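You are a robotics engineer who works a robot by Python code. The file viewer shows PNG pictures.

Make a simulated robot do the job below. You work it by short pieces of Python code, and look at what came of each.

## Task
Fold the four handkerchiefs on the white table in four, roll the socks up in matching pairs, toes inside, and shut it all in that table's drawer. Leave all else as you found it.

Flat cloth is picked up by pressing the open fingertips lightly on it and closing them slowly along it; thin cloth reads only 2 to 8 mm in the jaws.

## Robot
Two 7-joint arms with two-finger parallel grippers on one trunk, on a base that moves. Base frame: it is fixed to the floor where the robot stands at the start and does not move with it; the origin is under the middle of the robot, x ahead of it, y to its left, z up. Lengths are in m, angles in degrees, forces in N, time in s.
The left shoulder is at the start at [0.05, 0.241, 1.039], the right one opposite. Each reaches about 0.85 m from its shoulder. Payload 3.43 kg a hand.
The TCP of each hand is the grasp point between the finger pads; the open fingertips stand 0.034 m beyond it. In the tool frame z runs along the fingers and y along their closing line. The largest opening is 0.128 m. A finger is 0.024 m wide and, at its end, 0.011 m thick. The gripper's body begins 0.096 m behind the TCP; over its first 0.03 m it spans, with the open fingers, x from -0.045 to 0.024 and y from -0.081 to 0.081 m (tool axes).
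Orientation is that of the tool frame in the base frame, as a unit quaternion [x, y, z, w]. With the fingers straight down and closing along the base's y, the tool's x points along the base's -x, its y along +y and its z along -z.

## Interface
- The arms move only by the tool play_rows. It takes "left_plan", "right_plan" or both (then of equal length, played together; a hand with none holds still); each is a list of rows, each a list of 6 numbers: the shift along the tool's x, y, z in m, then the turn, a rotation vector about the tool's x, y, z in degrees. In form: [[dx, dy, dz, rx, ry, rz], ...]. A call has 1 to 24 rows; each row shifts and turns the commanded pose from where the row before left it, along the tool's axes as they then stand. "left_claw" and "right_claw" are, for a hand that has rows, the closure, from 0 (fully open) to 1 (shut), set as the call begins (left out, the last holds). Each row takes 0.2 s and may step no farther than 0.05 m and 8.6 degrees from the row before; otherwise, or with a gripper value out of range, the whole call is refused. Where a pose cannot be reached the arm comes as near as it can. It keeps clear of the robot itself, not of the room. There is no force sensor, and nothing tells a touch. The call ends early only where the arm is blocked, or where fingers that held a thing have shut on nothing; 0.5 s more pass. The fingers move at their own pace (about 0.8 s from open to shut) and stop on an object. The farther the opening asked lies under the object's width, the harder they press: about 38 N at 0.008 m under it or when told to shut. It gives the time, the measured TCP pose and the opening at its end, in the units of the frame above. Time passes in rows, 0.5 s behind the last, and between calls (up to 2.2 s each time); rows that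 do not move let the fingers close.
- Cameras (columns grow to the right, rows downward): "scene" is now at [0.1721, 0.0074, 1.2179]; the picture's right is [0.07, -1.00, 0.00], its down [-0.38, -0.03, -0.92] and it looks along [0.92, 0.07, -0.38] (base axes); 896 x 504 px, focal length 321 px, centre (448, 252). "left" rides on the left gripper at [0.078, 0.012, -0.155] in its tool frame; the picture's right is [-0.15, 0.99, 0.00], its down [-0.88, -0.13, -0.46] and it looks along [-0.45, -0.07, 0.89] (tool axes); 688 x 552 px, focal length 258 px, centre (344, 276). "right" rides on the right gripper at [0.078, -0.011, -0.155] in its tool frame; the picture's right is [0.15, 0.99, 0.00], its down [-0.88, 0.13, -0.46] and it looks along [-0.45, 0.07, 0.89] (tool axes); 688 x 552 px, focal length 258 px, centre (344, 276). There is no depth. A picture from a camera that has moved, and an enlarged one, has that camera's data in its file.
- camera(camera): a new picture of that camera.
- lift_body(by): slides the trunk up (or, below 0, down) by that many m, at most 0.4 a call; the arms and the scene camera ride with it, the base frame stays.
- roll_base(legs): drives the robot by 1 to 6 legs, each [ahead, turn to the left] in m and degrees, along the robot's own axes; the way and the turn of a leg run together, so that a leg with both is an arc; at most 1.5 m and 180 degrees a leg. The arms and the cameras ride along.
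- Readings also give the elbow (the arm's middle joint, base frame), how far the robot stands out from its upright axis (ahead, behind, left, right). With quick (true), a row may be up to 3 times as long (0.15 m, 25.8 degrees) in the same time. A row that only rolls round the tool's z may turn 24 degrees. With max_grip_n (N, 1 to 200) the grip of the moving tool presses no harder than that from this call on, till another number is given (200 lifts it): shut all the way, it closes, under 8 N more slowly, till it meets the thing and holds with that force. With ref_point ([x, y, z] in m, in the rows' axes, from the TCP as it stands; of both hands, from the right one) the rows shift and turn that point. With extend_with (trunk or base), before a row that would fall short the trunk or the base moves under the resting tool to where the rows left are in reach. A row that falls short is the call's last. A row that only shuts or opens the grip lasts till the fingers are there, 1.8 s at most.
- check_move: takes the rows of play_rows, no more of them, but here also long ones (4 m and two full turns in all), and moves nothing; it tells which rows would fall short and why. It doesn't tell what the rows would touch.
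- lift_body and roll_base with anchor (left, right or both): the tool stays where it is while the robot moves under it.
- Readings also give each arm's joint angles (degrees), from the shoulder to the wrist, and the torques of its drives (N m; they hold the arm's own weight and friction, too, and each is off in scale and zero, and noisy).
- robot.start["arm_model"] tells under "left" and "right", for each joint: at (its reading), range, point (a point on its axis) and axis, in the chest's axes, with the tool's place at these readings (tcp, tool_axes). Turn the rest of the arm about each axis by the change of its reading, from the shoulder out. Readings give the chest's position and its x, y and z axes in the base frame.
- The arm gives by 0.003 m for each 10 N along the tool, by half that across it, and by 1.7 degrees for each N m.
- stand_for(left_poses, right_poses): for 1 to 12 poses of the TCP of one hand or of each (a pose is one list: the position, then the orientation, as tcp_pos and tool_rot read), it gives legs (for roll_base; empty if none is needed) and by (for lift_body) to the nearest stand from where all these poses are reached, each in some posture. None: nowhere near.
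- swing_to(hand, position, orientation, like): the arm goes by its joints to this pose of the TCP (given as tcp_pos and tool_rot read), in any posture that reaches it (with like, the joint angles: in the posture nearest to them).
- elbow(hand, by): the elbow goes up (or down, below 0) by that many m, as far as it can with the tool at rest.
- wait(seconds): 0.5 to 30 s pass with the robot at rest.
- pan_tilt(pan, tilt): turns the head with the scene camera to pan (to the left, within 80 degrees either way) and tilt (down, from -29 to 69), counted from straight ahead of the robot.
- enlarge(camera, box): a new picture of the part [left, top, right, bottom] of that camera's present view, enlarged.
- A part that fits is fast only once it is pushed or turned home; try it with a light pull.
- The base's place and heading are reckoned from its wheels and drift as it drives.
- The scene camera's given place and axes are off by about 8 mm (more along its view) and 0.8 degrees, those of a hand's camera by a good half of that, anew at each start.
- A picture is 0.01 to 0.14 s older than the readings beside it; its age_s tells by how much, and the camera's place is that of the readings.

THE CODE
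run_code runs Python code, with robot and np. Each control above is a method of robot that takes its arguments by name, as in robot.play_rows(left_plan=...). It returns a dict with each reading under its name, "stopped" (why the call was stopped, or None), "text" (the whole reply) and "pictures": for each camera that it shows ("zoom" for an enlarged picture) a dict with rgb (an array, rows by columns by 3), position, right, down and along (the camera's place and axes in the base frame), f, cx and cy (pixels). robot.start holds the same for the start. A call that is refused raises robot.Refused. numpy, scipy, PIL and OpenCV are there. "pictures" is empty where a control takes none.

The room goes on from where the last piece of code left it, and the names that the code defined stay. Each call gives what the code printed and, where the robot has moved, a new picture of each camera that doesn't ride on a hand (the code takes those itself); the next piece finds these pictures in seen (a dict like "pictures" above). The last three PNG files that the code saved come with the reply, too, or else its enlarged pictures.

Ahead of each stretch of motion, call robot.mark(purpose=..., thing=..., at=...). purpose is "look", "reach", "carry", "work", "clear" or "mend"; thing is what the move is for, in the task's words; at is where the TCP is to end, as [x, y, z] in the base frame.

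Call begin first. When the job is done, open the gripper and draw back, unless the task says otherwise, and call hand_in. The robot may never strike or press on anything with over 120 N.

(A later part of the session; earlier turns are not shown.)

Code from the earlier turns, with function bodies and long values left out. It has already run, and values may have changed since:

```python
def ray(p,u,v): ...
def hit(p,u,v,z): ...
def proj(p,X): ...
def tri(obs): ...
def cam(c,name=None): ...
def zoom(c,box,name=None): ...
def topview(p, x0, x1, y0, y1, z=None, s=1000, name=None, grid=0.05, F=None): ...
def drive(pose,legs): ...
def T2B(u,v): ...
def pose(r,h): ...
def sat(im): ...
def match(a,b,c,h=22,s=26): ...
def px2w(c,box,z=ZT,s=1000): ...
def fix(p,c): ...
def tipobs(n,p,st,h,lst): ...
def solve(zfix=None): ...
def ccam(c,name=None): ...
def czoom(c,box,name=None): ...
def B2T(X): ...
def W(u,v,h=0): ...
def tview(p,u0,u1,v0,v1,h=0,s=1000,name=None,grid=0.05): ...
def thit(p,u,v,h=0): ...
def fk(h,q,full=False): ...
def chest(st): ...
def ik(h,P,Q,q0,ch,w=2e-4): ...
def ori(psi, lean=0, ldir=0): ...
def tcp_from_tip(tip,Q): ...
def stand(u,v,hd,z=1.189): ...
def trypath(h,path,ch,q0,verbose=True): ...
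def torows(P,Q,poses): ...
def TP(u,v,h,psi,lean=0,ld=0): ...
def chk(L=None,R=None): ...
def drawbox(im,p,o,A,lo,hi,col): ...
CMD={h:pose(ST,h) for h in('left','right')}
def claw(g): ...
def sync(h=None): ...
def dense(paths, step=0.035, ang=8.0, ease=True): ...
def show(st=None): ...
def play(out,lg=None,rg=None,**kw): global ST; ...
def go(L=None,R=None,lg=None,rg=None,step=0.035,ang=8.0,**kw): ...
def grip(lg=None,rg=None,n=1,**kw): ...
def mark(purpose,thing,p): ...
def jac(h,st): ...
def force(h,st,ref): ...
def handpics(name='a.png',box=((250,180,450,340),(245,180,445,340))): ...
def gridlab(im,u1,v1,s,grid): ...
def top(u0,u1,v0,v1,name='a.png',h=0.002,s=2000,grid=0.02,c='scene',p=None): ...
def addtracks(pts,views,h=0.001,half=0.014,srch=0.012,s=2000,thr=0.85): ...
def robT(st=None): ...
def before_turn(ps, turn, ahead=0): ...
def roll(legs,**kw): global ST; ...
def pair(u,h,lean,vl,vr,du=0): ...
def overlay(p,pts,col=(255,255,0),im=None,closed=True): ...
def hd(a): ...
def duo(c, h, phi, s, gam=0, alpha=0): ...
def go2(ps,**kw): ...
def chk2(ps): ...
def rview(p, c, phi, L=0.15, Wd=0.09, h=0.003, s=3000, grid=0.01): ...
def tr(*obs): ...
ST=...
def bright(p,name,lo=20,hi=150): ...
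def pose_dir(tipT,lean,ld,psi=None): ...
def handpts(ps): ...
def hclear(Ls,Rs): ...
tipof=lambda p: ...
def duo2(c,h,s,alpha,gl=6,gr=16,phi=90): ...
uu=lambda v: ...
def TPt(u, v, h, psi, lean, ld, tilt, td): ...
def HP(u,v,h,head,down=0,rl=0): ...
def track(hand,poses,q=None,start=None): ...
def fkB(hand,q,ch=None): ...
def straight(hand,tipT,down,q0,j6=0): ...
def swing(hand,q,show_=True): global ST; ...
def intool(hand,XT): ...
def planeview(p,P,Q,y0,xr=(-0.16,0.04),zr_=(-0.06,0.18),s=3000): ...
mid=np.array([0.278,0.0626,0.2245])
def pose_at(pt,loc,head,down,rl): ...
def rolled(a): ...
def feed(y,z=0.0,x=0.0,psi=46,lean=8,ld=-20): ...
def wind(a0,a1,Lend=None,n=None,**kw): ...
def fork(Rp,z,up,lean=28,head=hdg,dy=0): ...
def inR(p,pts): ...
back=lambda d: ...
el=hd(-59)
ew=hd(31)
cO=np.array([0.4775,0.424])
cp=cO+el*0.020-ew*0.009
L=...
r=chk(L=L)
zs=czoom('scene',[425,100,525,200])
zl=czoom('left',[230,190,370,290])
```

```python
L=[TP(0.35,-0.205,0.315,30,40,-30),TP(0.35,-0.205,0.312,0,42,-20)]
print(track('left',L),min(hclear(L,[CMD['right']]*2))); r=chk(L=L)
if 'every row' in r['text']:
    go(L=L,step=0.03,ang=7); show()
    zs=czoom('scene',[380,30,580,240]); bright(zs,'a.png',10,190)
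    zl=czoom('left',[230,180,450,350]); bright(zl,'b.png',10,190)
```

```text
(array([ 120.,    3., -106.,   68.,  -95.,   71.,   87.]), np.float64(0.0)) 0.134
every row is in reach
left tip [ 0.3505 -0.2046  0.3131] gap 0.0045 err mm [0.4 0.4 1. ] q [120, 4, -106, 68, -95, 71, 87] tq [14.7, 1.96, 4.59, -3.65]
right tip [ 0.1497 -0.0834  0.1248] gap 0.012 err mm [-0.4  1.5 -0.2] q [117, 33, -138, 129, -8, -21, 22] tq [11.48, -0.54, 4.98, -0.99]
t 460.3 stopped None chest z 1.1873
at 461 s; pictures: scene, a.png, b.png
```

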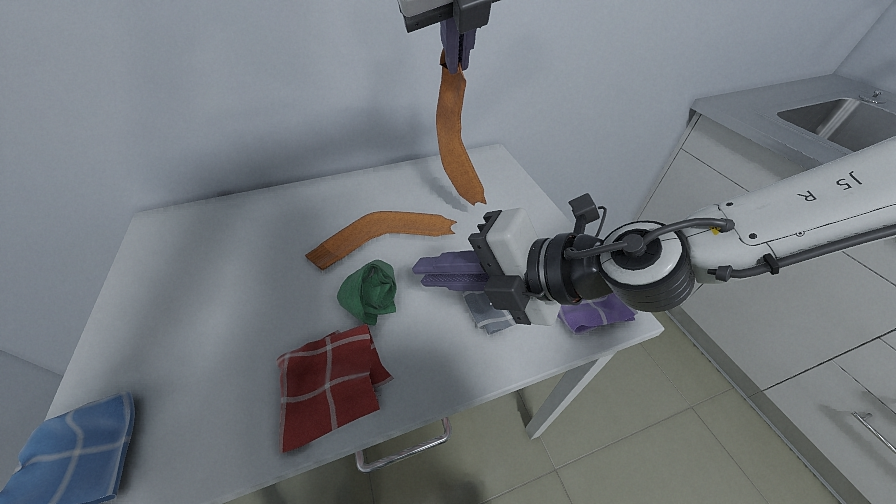

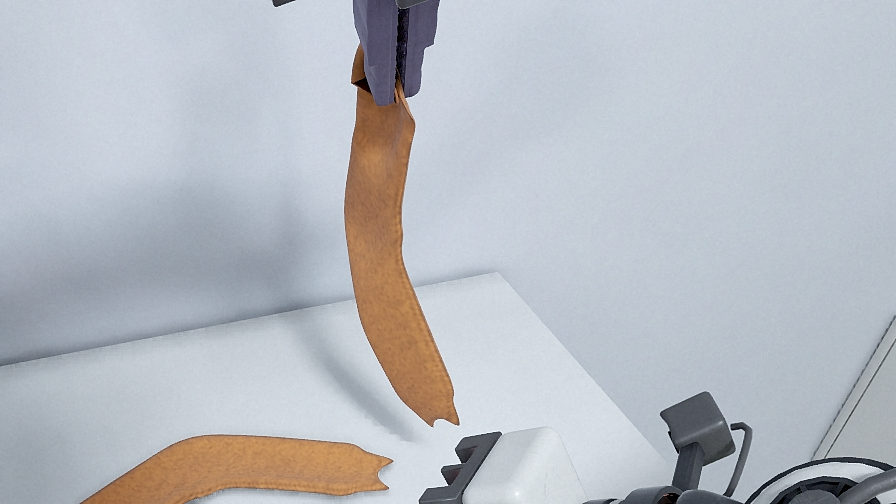

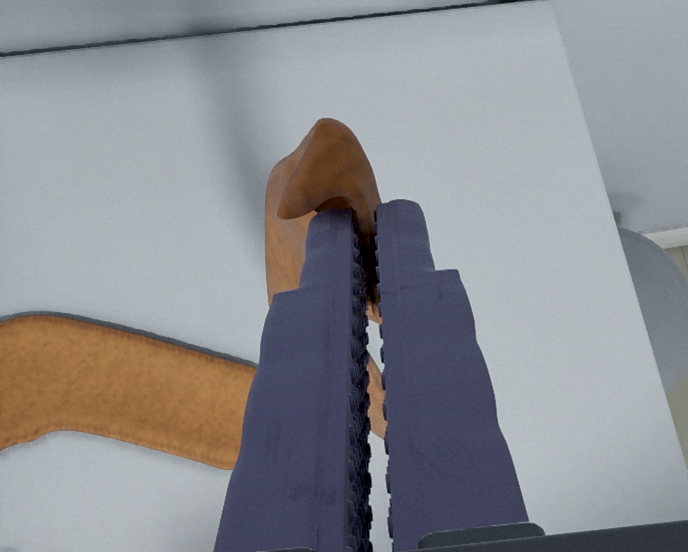

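```python
for h in (0.03,0.045,0.06): print(h,thit(zs,432,427,h),thit(zs,458,426,h))
print(thit(zs,393,458,0.005),thit(zs,389,488,0.005))
```

```text
0.03 [ 0.3524 -0.2493  0.03  ] [ 0.3461 -0.2716  0.03  ]
0.045 [ 0.3365 -0.2418  0.045 ] [ 0.3305 -0.2634  0.045 ]
0.06 [ 0.3207 -0.2344  0.06  ] [ 0.3149 -0.2552  0.06  ]
[ 0.3509 -0.2126  0.005 ] [ 0.3165 -0.1963  0.005 ]
at 461 s; pictures: none, as the robot has not moved
```

```python
L=[TP(0.353,-0.178,0.285,-8,42,-22),TP(0.358,-0.150,0.25,-8,41,-20),TP(0.372,-0.098,0.19,-2,36,-8),TP(0.382,-0.048,0.13,10,30,8),TP(0.372,-0.01,0.082,21,23,20),TP(0.352,0.022,0.043,29,19,29),TP(0.342,0.036,0.020,31,16,31)]
print(min(hclear(L,[CMD['right']]*len(L)))); r=chk(L=L)
if 'every row' in r['text']:
    go(L=L,step=0.02); show()
    zs=czoom('scene',[280,170,490,300],'a.png')
    top(0.25,0.48,-0.25,0.14,'c.png',h=0.008,s=2200)
    pl=ccam('left','b.png')
```

```text
0.119
every row is in reach
left tip [0.3426 0.0363 0.0202] gap 0.0042 err mm [0.7 0.3 0.2] q [101, 25, -120, 81, -92, 71, 107] tq [15.33, -0.43, 5.12, -0.93]
right tip [ 0.1498 -0.0837  0.1248] gap 0.012 err mm [-0.3  1.3 -0.2] q [117, 33, -138, 129, -8, -21, 22] tq [12.34, -1.42, 4.95, -0.8]
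t 465.6 stopped None chest z 1.1871
at 466 s; pictures: scene, a.png, c.png, b.png
```

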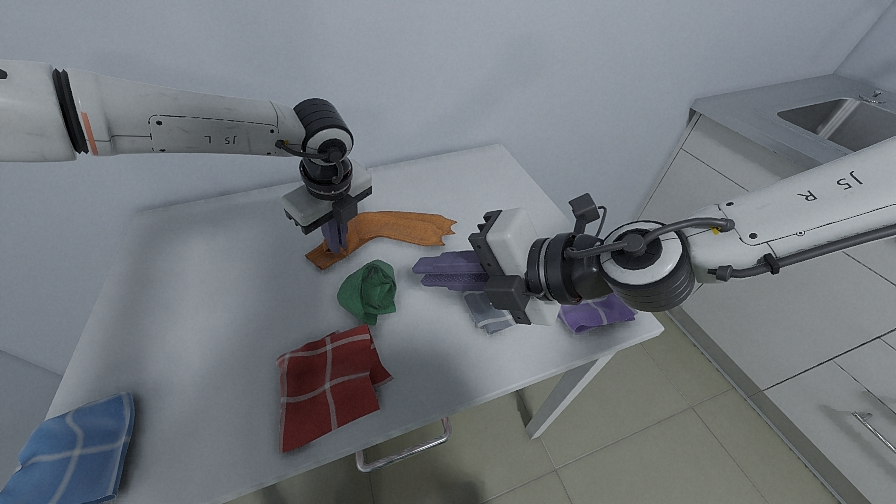

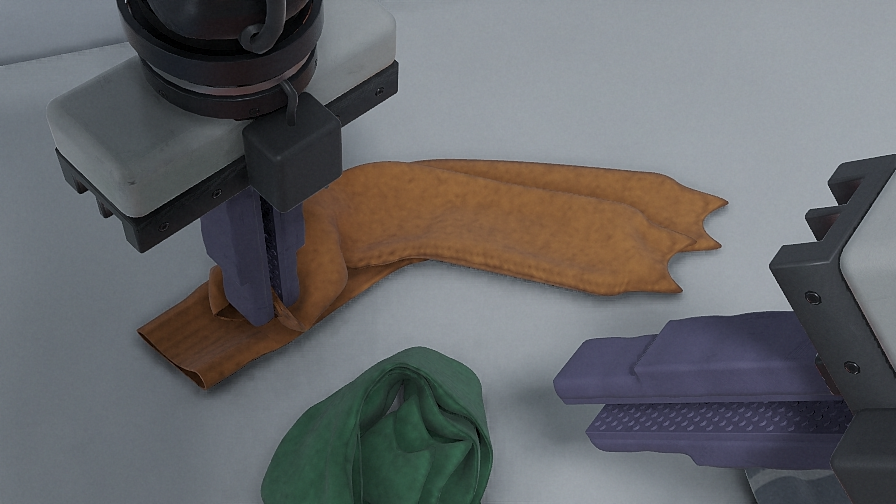

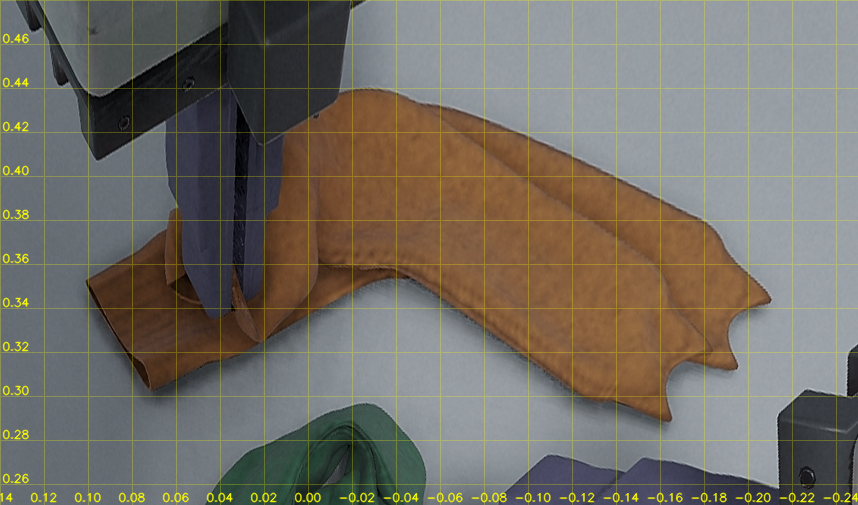

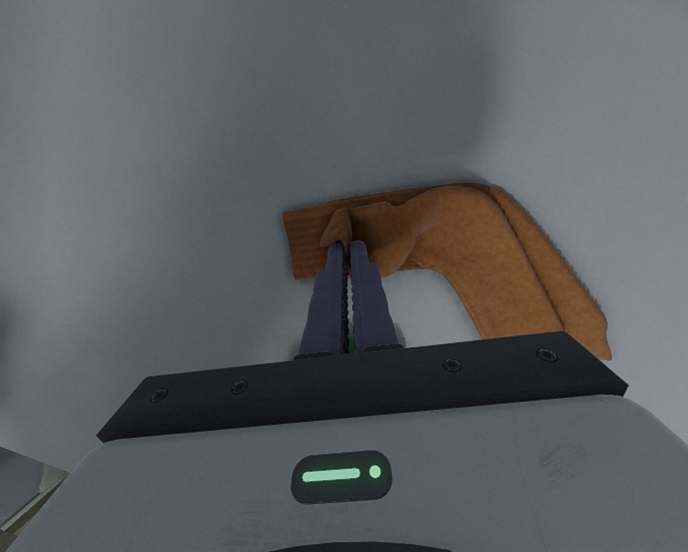

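```python
el=hd(-59); c0=np.array([0.343,0.036])
mark('reach','orange socks',TP(*c0,0.004,31))
go(L=[TPt(*c0,0.0045,31,3,31,-1.0,-59)],step=0.008,ang=6)
go(L=[TPt(*(c0-el*0.010),0.0045,31,3,31,-1.0,-59)],lg=0.024,max_grip_n=200)
go(L=[TPt(*(c0-el*0.0205),0.003,31,3,31,2.0,-59)],lg=0.045); show()
z=czoom('left',[240,150,460,330]); bright(z,'b.png',5,160)
zs=czoom('scene',[280,200,390,290],'a.png')
```

```text
left tip [0.3338 0.0535 0.0059] gap 0.0448 err mm [1.5 0.1 2.9] q [97, 33, -115, 77, -82, 69, 93] tq [11.86, -0.48, 4.41, -0.49]
right tip [ 0.1496 -0.0835  0.1248] gap 0.012 err mm [-0.5  1.4 -0.2] q [117, 33, -138, 129, -8, -21, 22] tq [12.17, -1.12, 4.74, -1.2]
t 468.7 stopped None chest z 1.1871
at 469 s; pictures: scene, b.png, a.png
```

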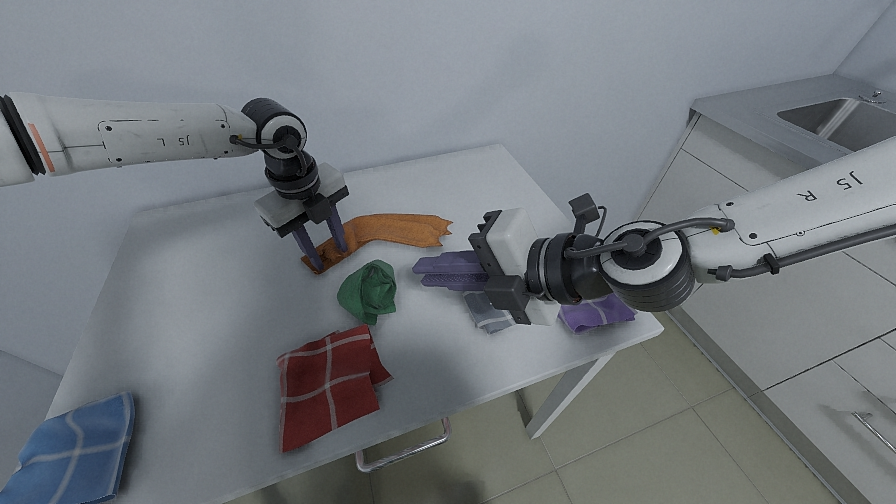

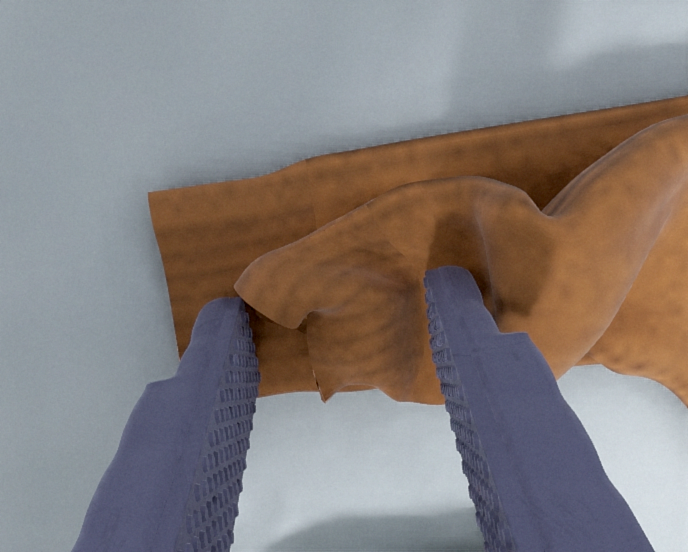

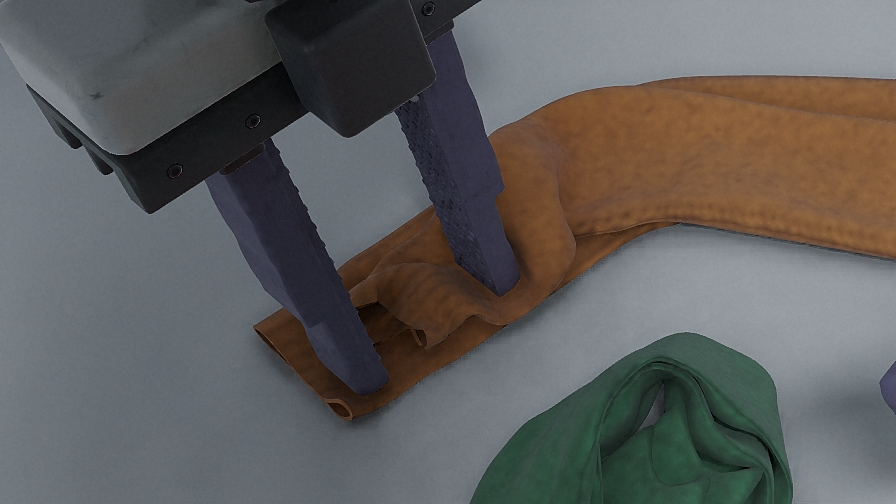

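```python
cG1=np.array([0.3165,0.0905])
print(thit(z,150,192,0.004),thit(zs,350,420,0.004),thit(zs,254,328,0.004))
mark('mend','orange socks',TP(*(c0-el*0.03),0.02,31))
go(L=[TPt(*(c0-el*0.028),0.010,31,3,31,-3.0,-59),TPt(*(c0-el*0.042),0.013,31,3,31,-5.0,-59)],step=0.006); show()
z=czoom('left',[240,150,460,330]); bright(z,'b.png',5,160)
zs=czoom('scene',[280,200,390,290],'a.png')
```

```text
[0.3474 0.11   0.004 ] [0.2982 0.0822 0.004 ] [0.3501 0.1105 0.004 ]
left tip [0.3223 0.0728 0.0138] gap 0.0451 err mm [0.8 1.  0.8] q [98, 31, -116, 76, -80, 76, 92] tq [14.99, -0.27, 5.14, -1.4]
right tip [ 0.1497 -0.0832  0.1249] gap 0.012 err mm [-0.4  1.7 -0.1] q [117, 33, -138, 129, -8, -21, 22] tq [11.19, -0.69, 5.05, -0.57]
t 469.9 stopped None chest z 1.1871
at 470 s; pictures: scene, b.png, a.png
```

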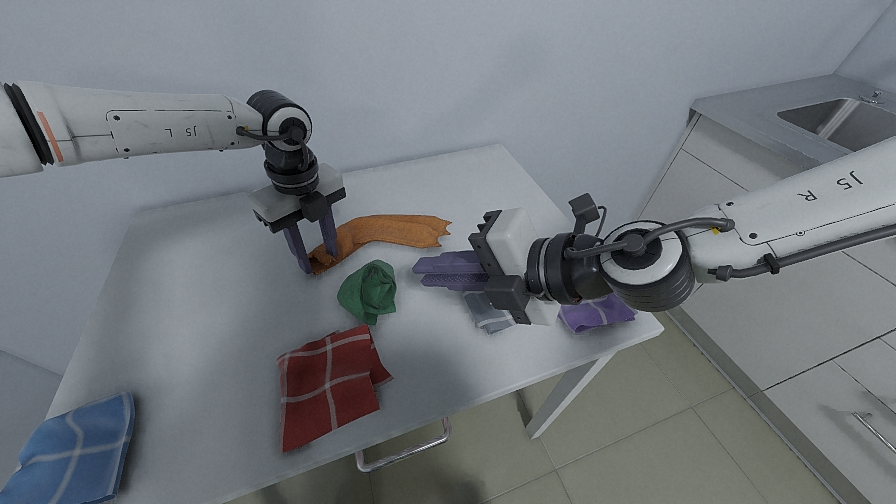

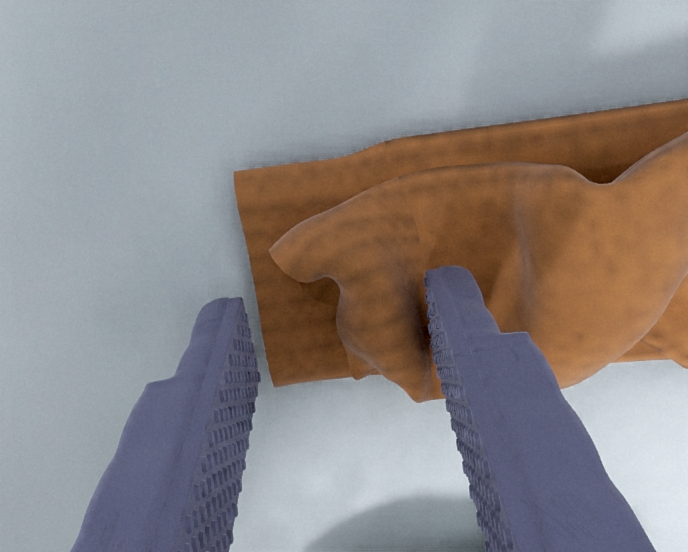

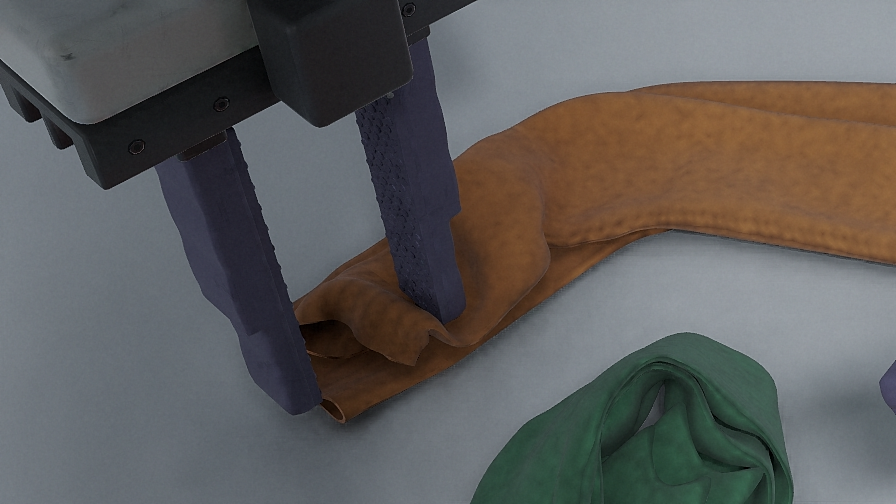

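```python
ew=hd(31)
L=[TPt(*(c0-el*0.053),0.013,31,3,31,-5.0,-59),TPt(*(c0-el*0.050),0.030,31,3,31,0,-59),TPt(*(c0-el*0.028+ew*0.002),0.028,31,2,31,2,-59),TPt(*(c0-el*0.028+ew*0.002),0.003,31,2,31,2,-59)]
mark('reach','orange socks',L[-1])
go(L=L,lg=0.05,step=[0.006,0.01,0.012,0.009]); show()
z=czoom('left',[240,150,460,330]); bright(z,'b.png',5,160)
zs=czoom('scene',[280,200,390,290],'a.png')
```

```text
left tip [0.3308 0.0616 0.0061] gap 0.0501 err mm [0.4 0.4 3.1] q [97, 34, -116, 78, -82, 68, 93] tq [12.46, -1.61, 4.31, -0.97]
right tip [ 0.1494 -0.0833  0.1251] gap 0.012 err mm [-0.7  1.6  0.1] q [117, 33, -138, 129, -8, -21, 22] tq [11.34, -0.56, 4.93, -1.32]
t 472.0 stopped None chest z 1.1873
at 472 s; pictures: scene, b.png, a.png
```

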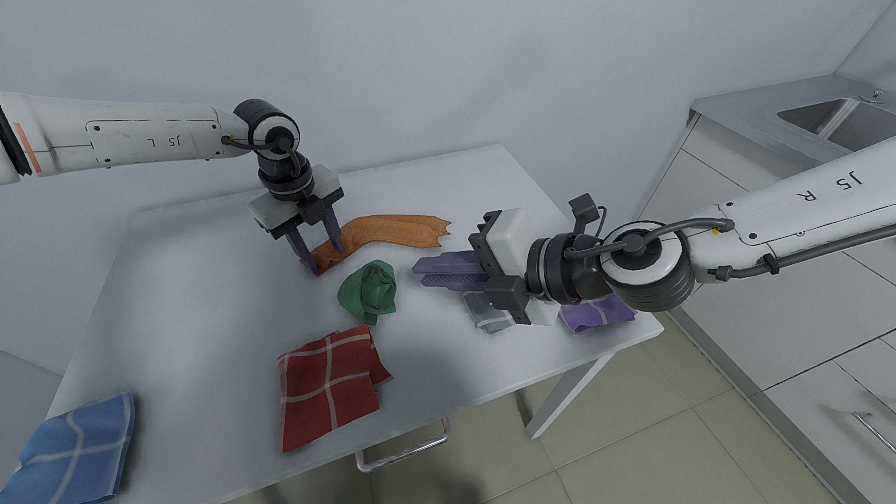

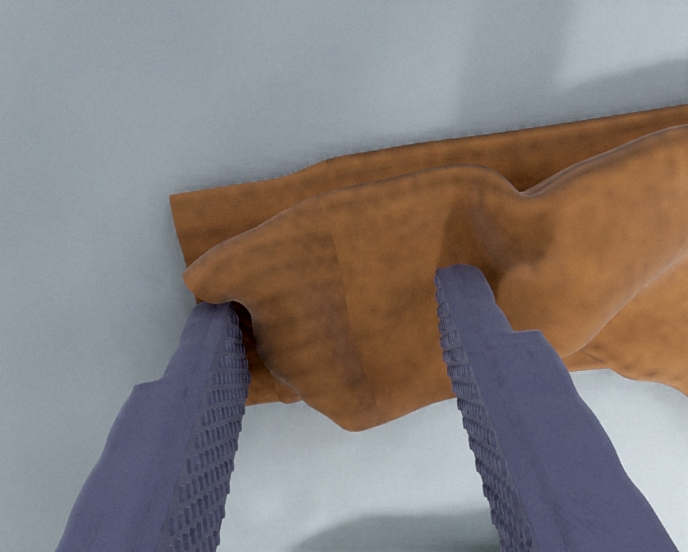

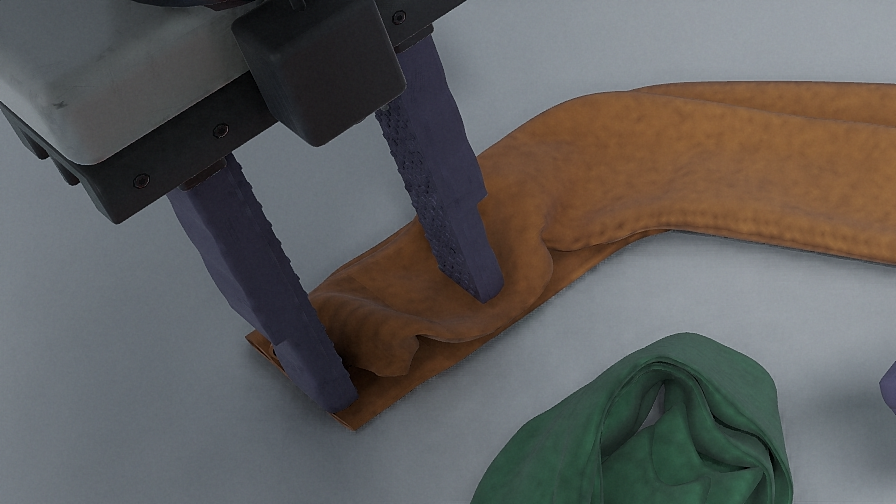

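```python
go(L=[TPt(*(c0-el*0.007+ew*0.002),0.0032,31,2,31,2,-59)],lg=0.0,step=0.0028,max_grip_n=20); show()
z=czoom('left',[240,150,460,330]); bright(z,'c.png',5,160)
L=[TP(0.355,0.0,0.11,36,10,10),TP(0.345,-0.04,0.23,50,24,-5),TP(0.33,0.01,0.36,68,38,-5),TP(0.31,0.12,0.46,80,48,0)]
print(min(hclear(L,[CMD['right']]*4))); r=chk(L=L)
gpre=pose_at(mid,[0.028,0.008,0.075],44,35,180)
qP,e=ik('right',*gpre,np.array([93,2,-89,80,-106,40,-156.]),chest(ST)); print(np.round(qP),e)
q0=np.array(ST['right_joint angles'])
for t in np.linspace(0,1,9):
    P,Q,pts=fkB('right',q0+(qP-q0)*t); hp=np.array([B2T(x) for x in handpts((P,Q))])
    print(round(t,2),B2T(P+Q.apply([0,0,.034])),'min h',hp[:,2].min().round(3),'to left',np.linalg.norm(handpts((P,Q))[:,None]-handpts(L[-1])[None],axis=2).min().round(3))
```

```text
left tip [0.3424 0.0433 0.0061] gap 0.0084 err mm [1.  0.3 2.8] q [96, 30, -115, 73, -81, 69, 91] tq [13.35, -0.42, 3.96, -0.53]
right tip [ 0.1495 -0.0833  0.1249] gap 0.012 err mm [-0.6  1.6 -0.1] q [117, 33, -138, 129, -8, -21, 22] tq [11.81, -0.64, 5.03, -1.33]
t 474.4 stopped None chest z 1.1872
0.164
every row is in reach
[  98.   14.  -85.   96. -104.   44. -152.] 1.0431269597603282e-07
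0.0 [ 0.1492 -0.0835  0.1247] min h 0.125 to left 0.297
0.12 [ 0.1487 -0.0283  0.1554] min h 0.136 to left 0.263
0.25 [0.1419 0.0141 0.1778] min h 0.166 to left 0.228
0.38 [0.1371 0.0437 0.1925] min h 0.193 to left 0.194
0.5 [0.1411 0.0619 0.2023] min h 0.192 to left 0.176
0.62 [0.1573 0.0706 0.2114] min h 0.206 to left 0.153
0.75 [0.1863 0.071  0.2241] min h 0.224 to left 0.132
0.88 [0.2257 0.0628 0.2436] min h 0.244 to left 0.104
1.0 [0.271  0.0447 0.271 ] min h 0.271 to left 0.103
at 475 s; pictures: scene, c.png
```

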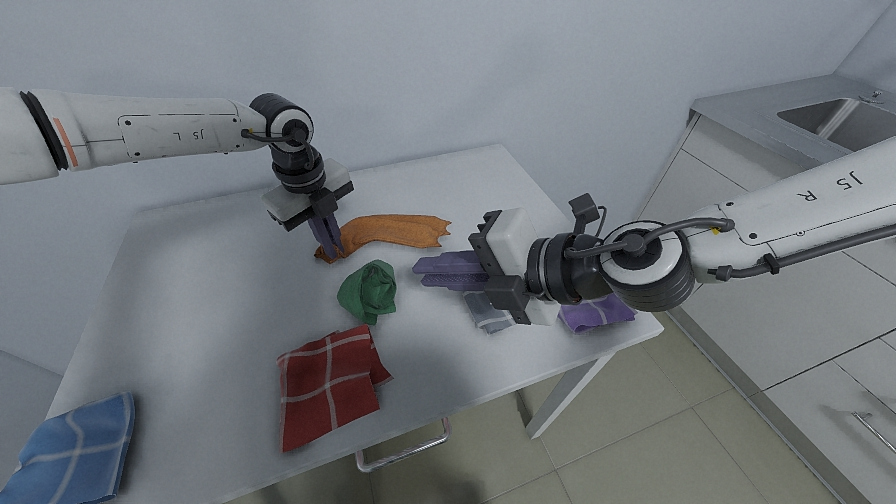

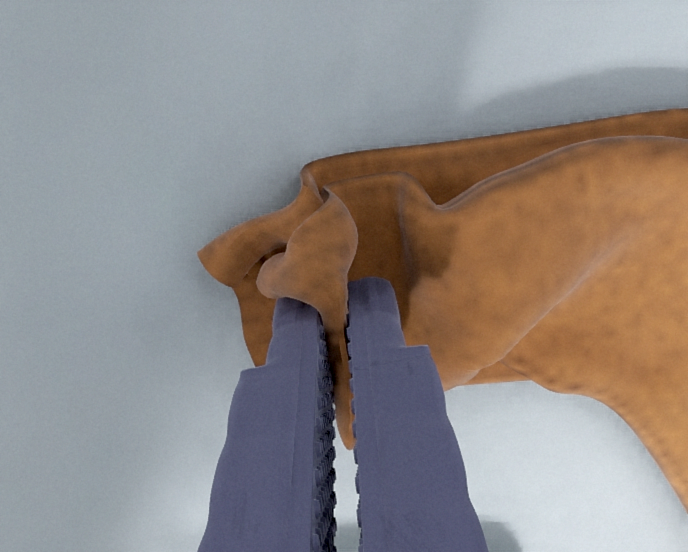

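```python
gpre=pose_at(mid,[0.022,0.008,0.105],44,30,180)
qP,e=ik('right',*gpre,np.array([93,2,-89,80,-106,40,-156.]),chest(ST)); print(np.round(qP),e)
mark('carry','orange socks',L[-1])
go(L=L,step=0.03)
mark('reach','orange socks',gpre)
swing('right',qP)
zs=czoom('scene',[180,40,380,230]); bright(zs,'a.png',10,190)
zr=czoom('right',[260,110,440,330]); bright(zr,'b.png',5,170)
pl=ccam('left','c.png')
```

```text
[  95.   22.  -84.  107. -111.   42. -147.] 2.3708323580515231e-07
left tip [0.3107 0.121  0.4606] gap 0.0056 err mm [0.7 1.2 0.6] q [151, 46, -108, 105, -90, 92, 151] tq [8.44, -4.95, 4.34, -3.77]
right tip [0.2474 0.0216 0.2779] gap 0.012 err mm [0. 0. 0.] q [95, 22, -84, 107, -112, 42, -147] tq [14.66, 0.09, 6.7, -1.45]
t 483.6 stopped None chest z 1.1862
at 484 s; pictures: scene, a.png, b.png, c.png
```

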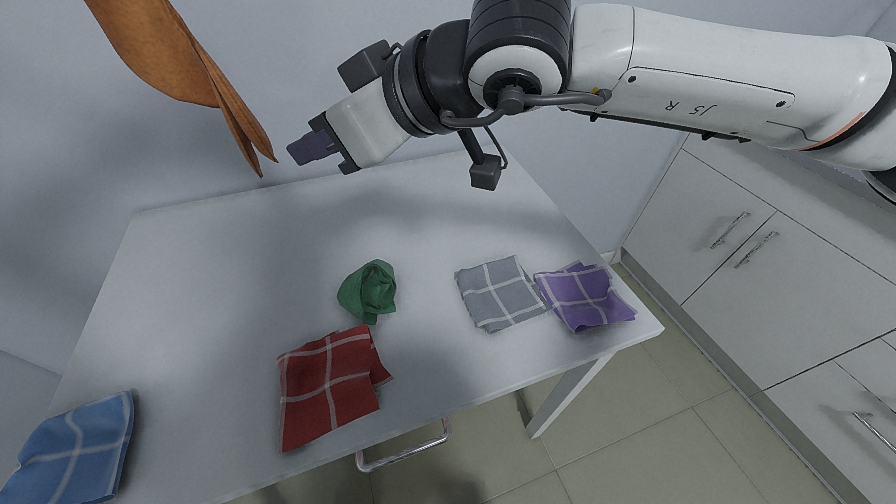

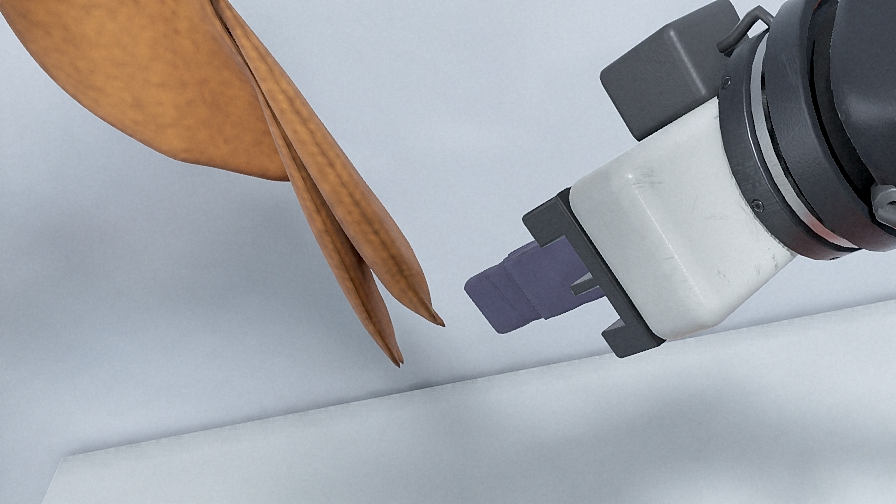

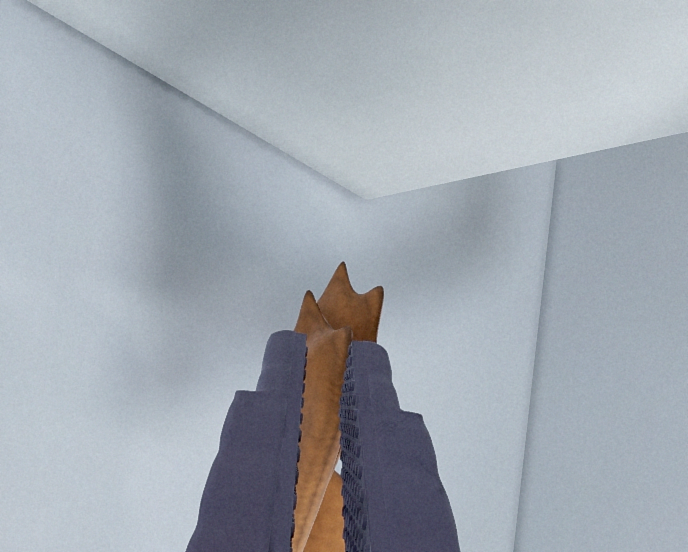

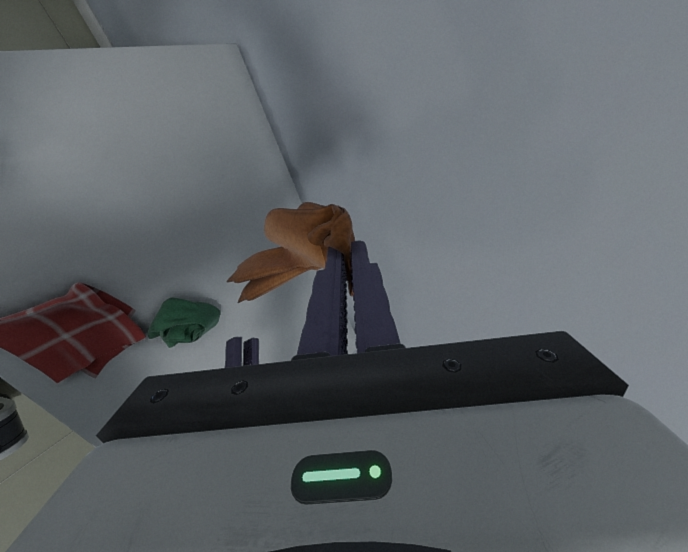

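```python
zl=czoom('left',[215,235,315,315]); bright(zl,'a.png',10,190)
zs2=czoom('scene',[240,135,300,185]); bright(zs2,'b.png',10,190)
zr2=czoom('right',[325,205,385,260]); bright(zr2,'c.png',5,170)
```

```text
at 484 s; pictures: a.png, b.png, c.png
```

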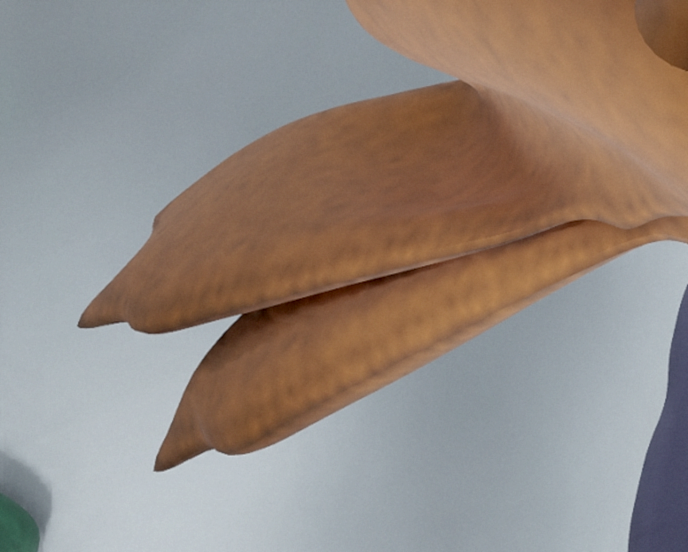

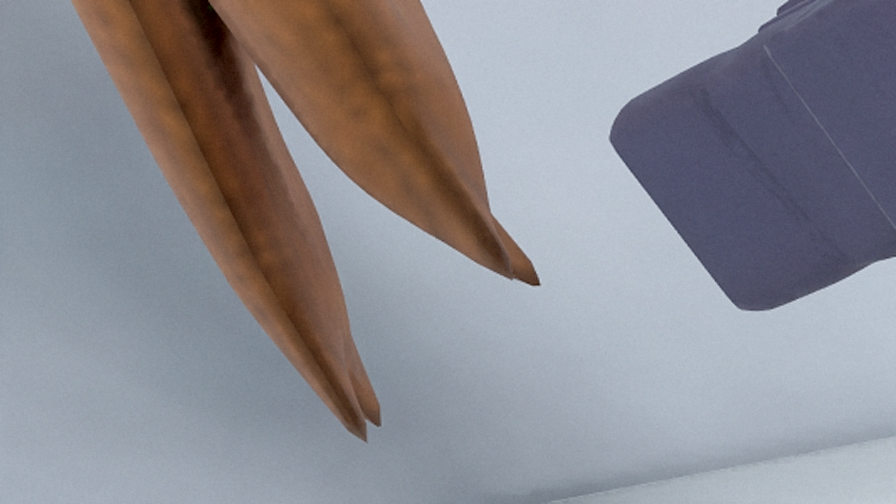

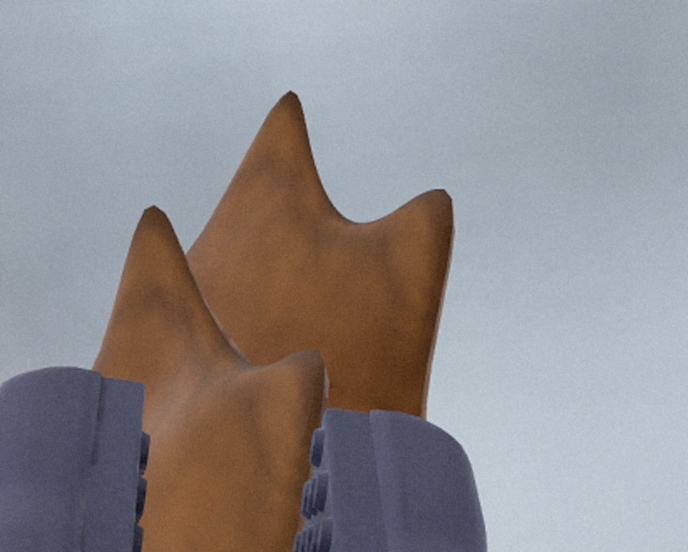

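```python
print('left sock inner'); a1=tr((zs2,366,441),(zr2,446,192),(zl,79,326))
print('left sock outer'); a2=tr((zs2,380,426),(zr2,290,92))
print('right sock inner'); b1=tr((zs2,513,278),(zr2,318,353),(zl,156,470))
print('right sock outer'); b2=tr((zs2,539,285),(zr2,153,207))
for p,q in((a1,a2),(b1,b2)):
    d=q-p; print('len',np.linalg.norm(d).round(4),'heading',np.degrees(np.arctan2(d[1],d[0])).round(1),'down',np.degrees(np.arctan2(-d[2],np.hypot(d[0],d[1]))).round(1))
```

```text
left sock inner
[0.279  0.0855 0.2308] [[6.7, 2.8], [4.4, 4.8], [1.6, -2.0]]
left sock outer
[0.3092 0.092  0.2146] [[-0.0, -0.2], [0.2, -0.2]]
right sock inner
[0.2711 0.0593 0.254 ] [[6.1, 2.5], [3.4, 5.0], [0.8, -2.0]]
right sock outer
[0.3002 0.0636 0.2363] [[-0.0, -0.3], [0.2, -0.3]]
len 0.0349 heading 12.1 down 27.6
len 0.0343 heading 8.3 down 31.0
at 484 s; pictures: none, as the robot has not moved
```

```python
midO=(a1+a2+b1+b2)/4; print(midO)
for hdg_ in(12,20):
    g=pose_at(midO,[0.027,0.0,0.024],hdg_,29,180); g0=pose_at(midO,[0.022,0.0,0.085],hdg_+6,29,180)
    print(hdg_,track('right',[g0,g]),min(hclear([CMD['left']]*2,[g0,g])),[np.round(g[1].inv().apply(W(*x)-g[0]),3).tolist() for x in(a1,a2,b1,b2)]); r=chk(R=[g0,g])
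```

```text
[0.2899 0.0751 0.2339]
12 (array([  94.,   -7.,  -87.,   91., -144.,   71., -104.]), np.float64(0.0)) 0.093 [[0.034, 0.012, 0.018], [0.033, 0.013, 0.053], [0.02, -0.012, -0.005], [0.021, -0.013, 0.03]]
every row is in reach
20 (array([  92.,   -3.,  -86.,   93., -142.,   63., -112.]), np.float64(0.0)) 0.091 [[0.033, 0.014, 0.02], [0.032, 0.009, 0.054], [0.021, -0.008, -0.006], [0.022, -0.014, 0.028]]
every row is in reach
at 484 s; pictures: scene
```

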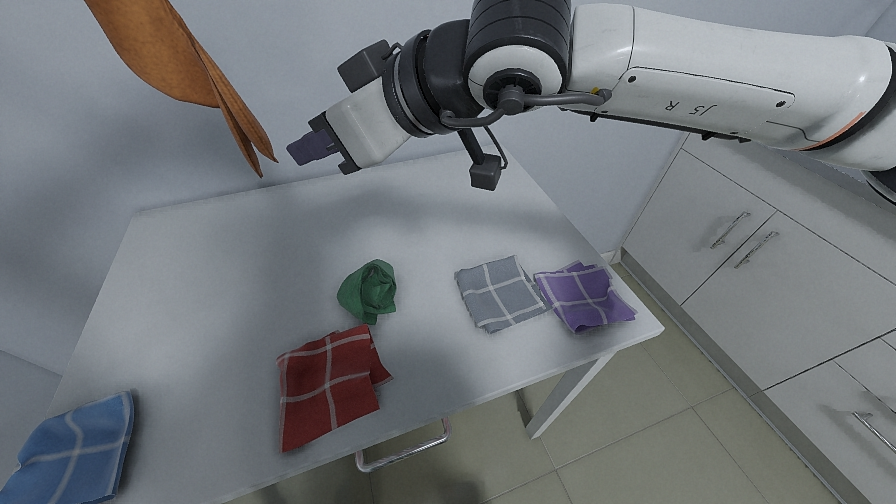

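```python
g=pose_at(midO,[0.024,0.0,0.023],14,29,180); g0=pose_at(midO,[0.021,0.0,0.088],24,29,180)
mark('reach','orange socks',g)
go(R=[g0,g],rg=0.07,step=0.018,ang=5,max_grip_n=200); show()
zr=czoom('right',[230,180,450,380]); bright(zr,'b.png',5,170)
zl=czoom('left',[170,200,370,380]); bright(zl,'a.png',10,190)
```

```text
left tip [0.3106 0.1208 0.4607] gap 0.0056 err mm [0.6 1.  0.7] q [151, 46, -108, 105, -90, 92, 151] tq [8.07, -3.87, 4.41, -3.84]
right tip [0.3102 0.08   0.2496] gap 0.0703 err mm [-0.3 -0.3  0.1] q [94, -6, -88, 92, -143, 68, -105] tq [13.38, 0.59, 5.95, -0.52]
t 485.8 stopped None chest z 1.1863
at 486 s; pictures: scene, b.png, a.png
```

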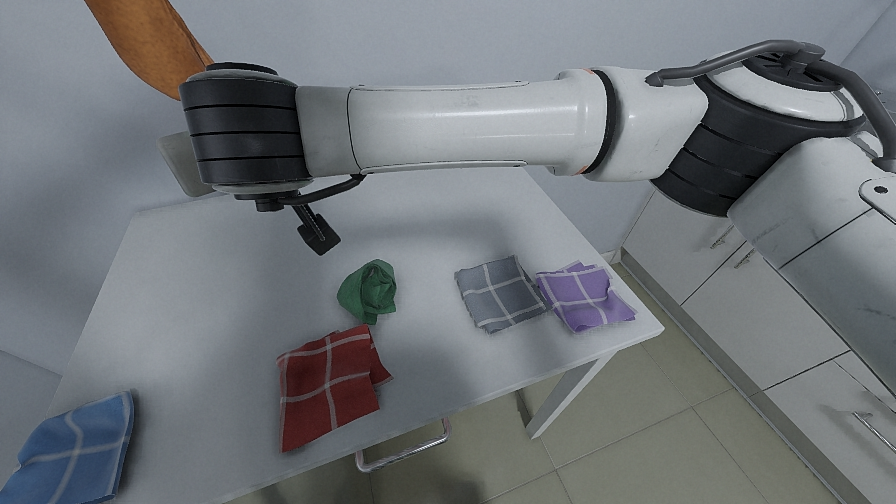

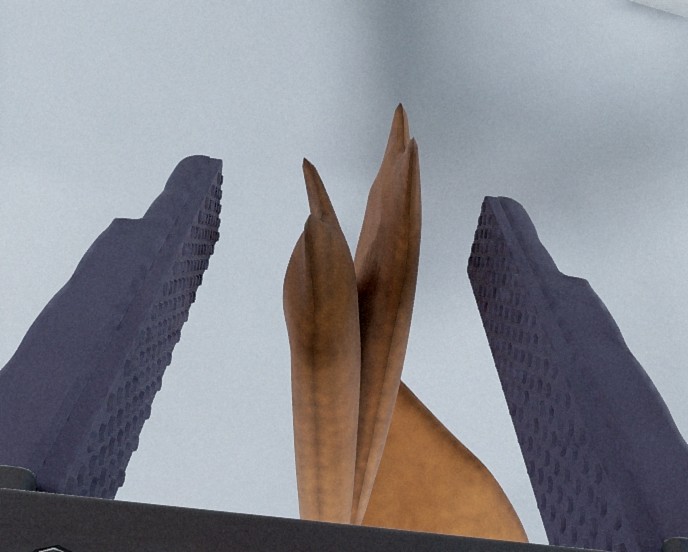

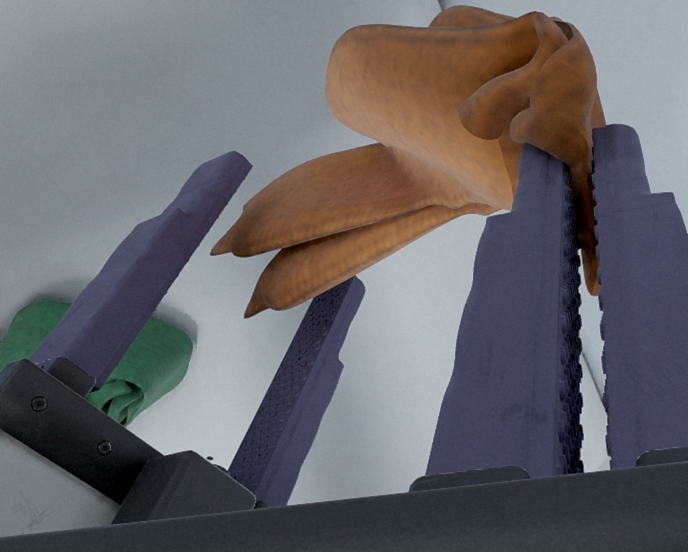

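```python
R=[HP(0.315,0.055,0.255,26,19,181),HP(0.325,0.032,0.265,38,5,182),HP(0.33,0.02,0.275,46,-8,183)]
PW,QW0=R[-1]
L=[TP(0.285,0.105,0.445,70,40,0),TP(0.235,0.115,0.375,56,24,-10),feed(0.15,0.026,-0.002)]
print(tipof(L[-1]),track('right',R),track('left',L),min(hclear(L,R)),[round(np.linalg.norm(tipof(a)-tipof(b)),3) for a,b in zip([CMD['left']]+L,[CMD['right']]+R)])
r=chk(L=L,R=R)
if 'every row' in r['text']:
    grip(rg=0.0,max_grip_n=25); show()
    mark('work','orange socks',R[-1])
    go(L=L,R=R,step=0.022,ang=6); show()
    zs=czoom('scene',[130,30,450,260]); bright(zs,'a.png',10,190)
    zl=czoom('left',[320,130,600,330],'b.png')
```

```text
[0.2159 0.1173 0.2836] (array([  61.,   17.,  -72.,   89., -163.,   -1., -132.]), np.float64(0.0)) (array([ 135.,   52., -108.,  107.,  -65.,   95.,  119.]), np.float64(0.0)) 0.109 [np.float64(0.214), np.float64(0.199), np.float64(0.165), np.float64(0.15)]
every row is in reach
left tip [0.3107 0.121  0.4605] gap 0.0056 err mm [0.7 1.2 0.5] q [151, 46, -108, 105, -90, 92, 151] tq [8.32, -4.27, 4.41, -3.92]
right tip [0.3102 0.0797 0.2494] gap 0.0039 err mm [-0.3 -0.5 -0.2] q [94, -6, -88, 92, -144, 68, -105] tq [13.85, 0.15, 6.67, -0.87]
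t 489.2 stopped None chest z 1.1863
left tip [0.2164 0.1184 0.2841] gap 0.0053 err mm [0.4 1.2 0.5] q [135, 52, -108, 107, -65, 95, 118] tq [9.92, -3.81, 5.31, -2.7]
right tip [0.3301 0.0201 0.2748] gap 0.0039 err mm [-0.1  0.2 -0.3] q [61, 17, -71, 89, -165, -1, -130] tq [14.93, -1.71, 6.54, 2.92]
t 492.2 stopped None chest z 1.186
at 492 s; pictures: scene, a.png, b.png
```

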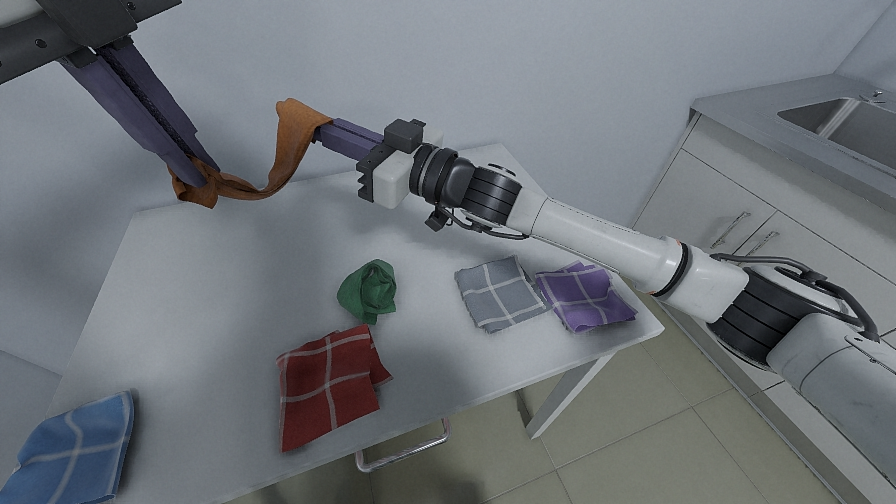

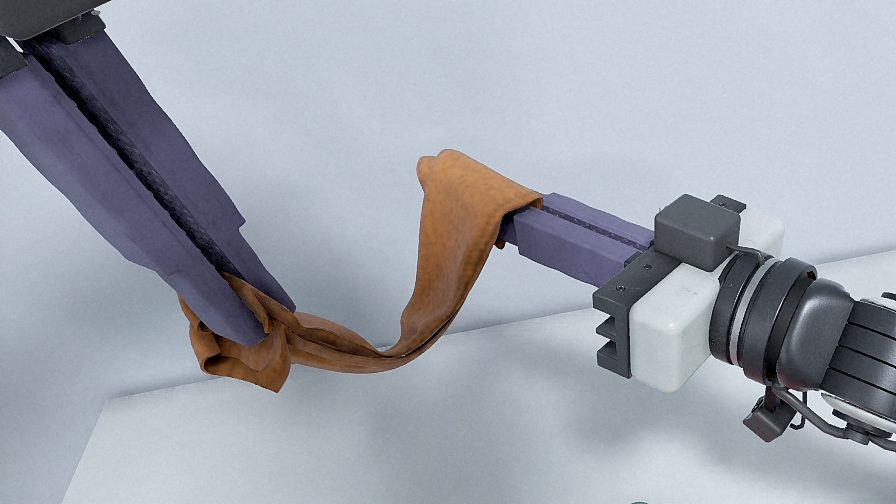

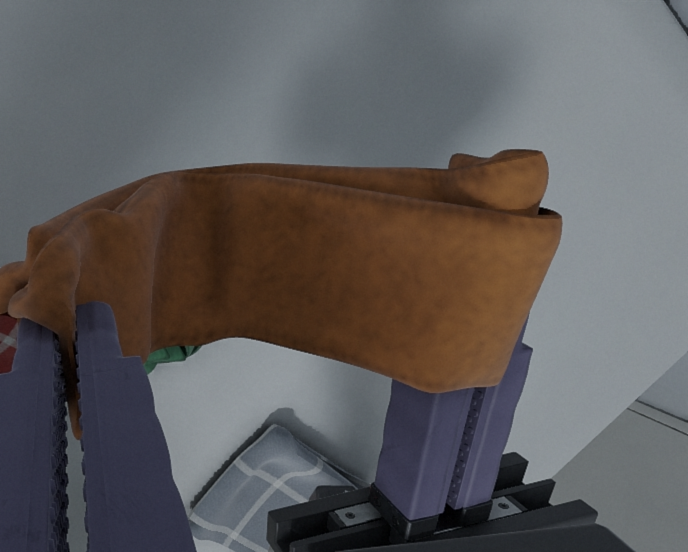

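```python
wind(0,135,feed(0.140,0.022,0.0)); show()
zs=czoom('scene',[160,50,400,230]); bright(zs,'a.png',10,190)
zl=czoom('left',[320,140,600,340],'b.png')
pr=czoom('right',[230,150,470,380],'c.png')
```

```text
left tip [0.2212 0.1088 0.281 ] gap 0.0053 err mm [0.5 1.1 0.4] q [134, 50, -108, 106, -66, 94, 118] tq [9.39, -3.68, 4.92, -2.84]
right tip [0.3303 0.0202 0.2751] gap 0.0039 err mm [0.2 0.2 0.1] q [68, 19, -81, 89, -92, -7, -61] tq [15.6, -1.74, 7.04, 1.15]
t 494.8 stopped None chest z 1.1866
at 495 s; pictures: scene, a.png, b.png, c.png
```

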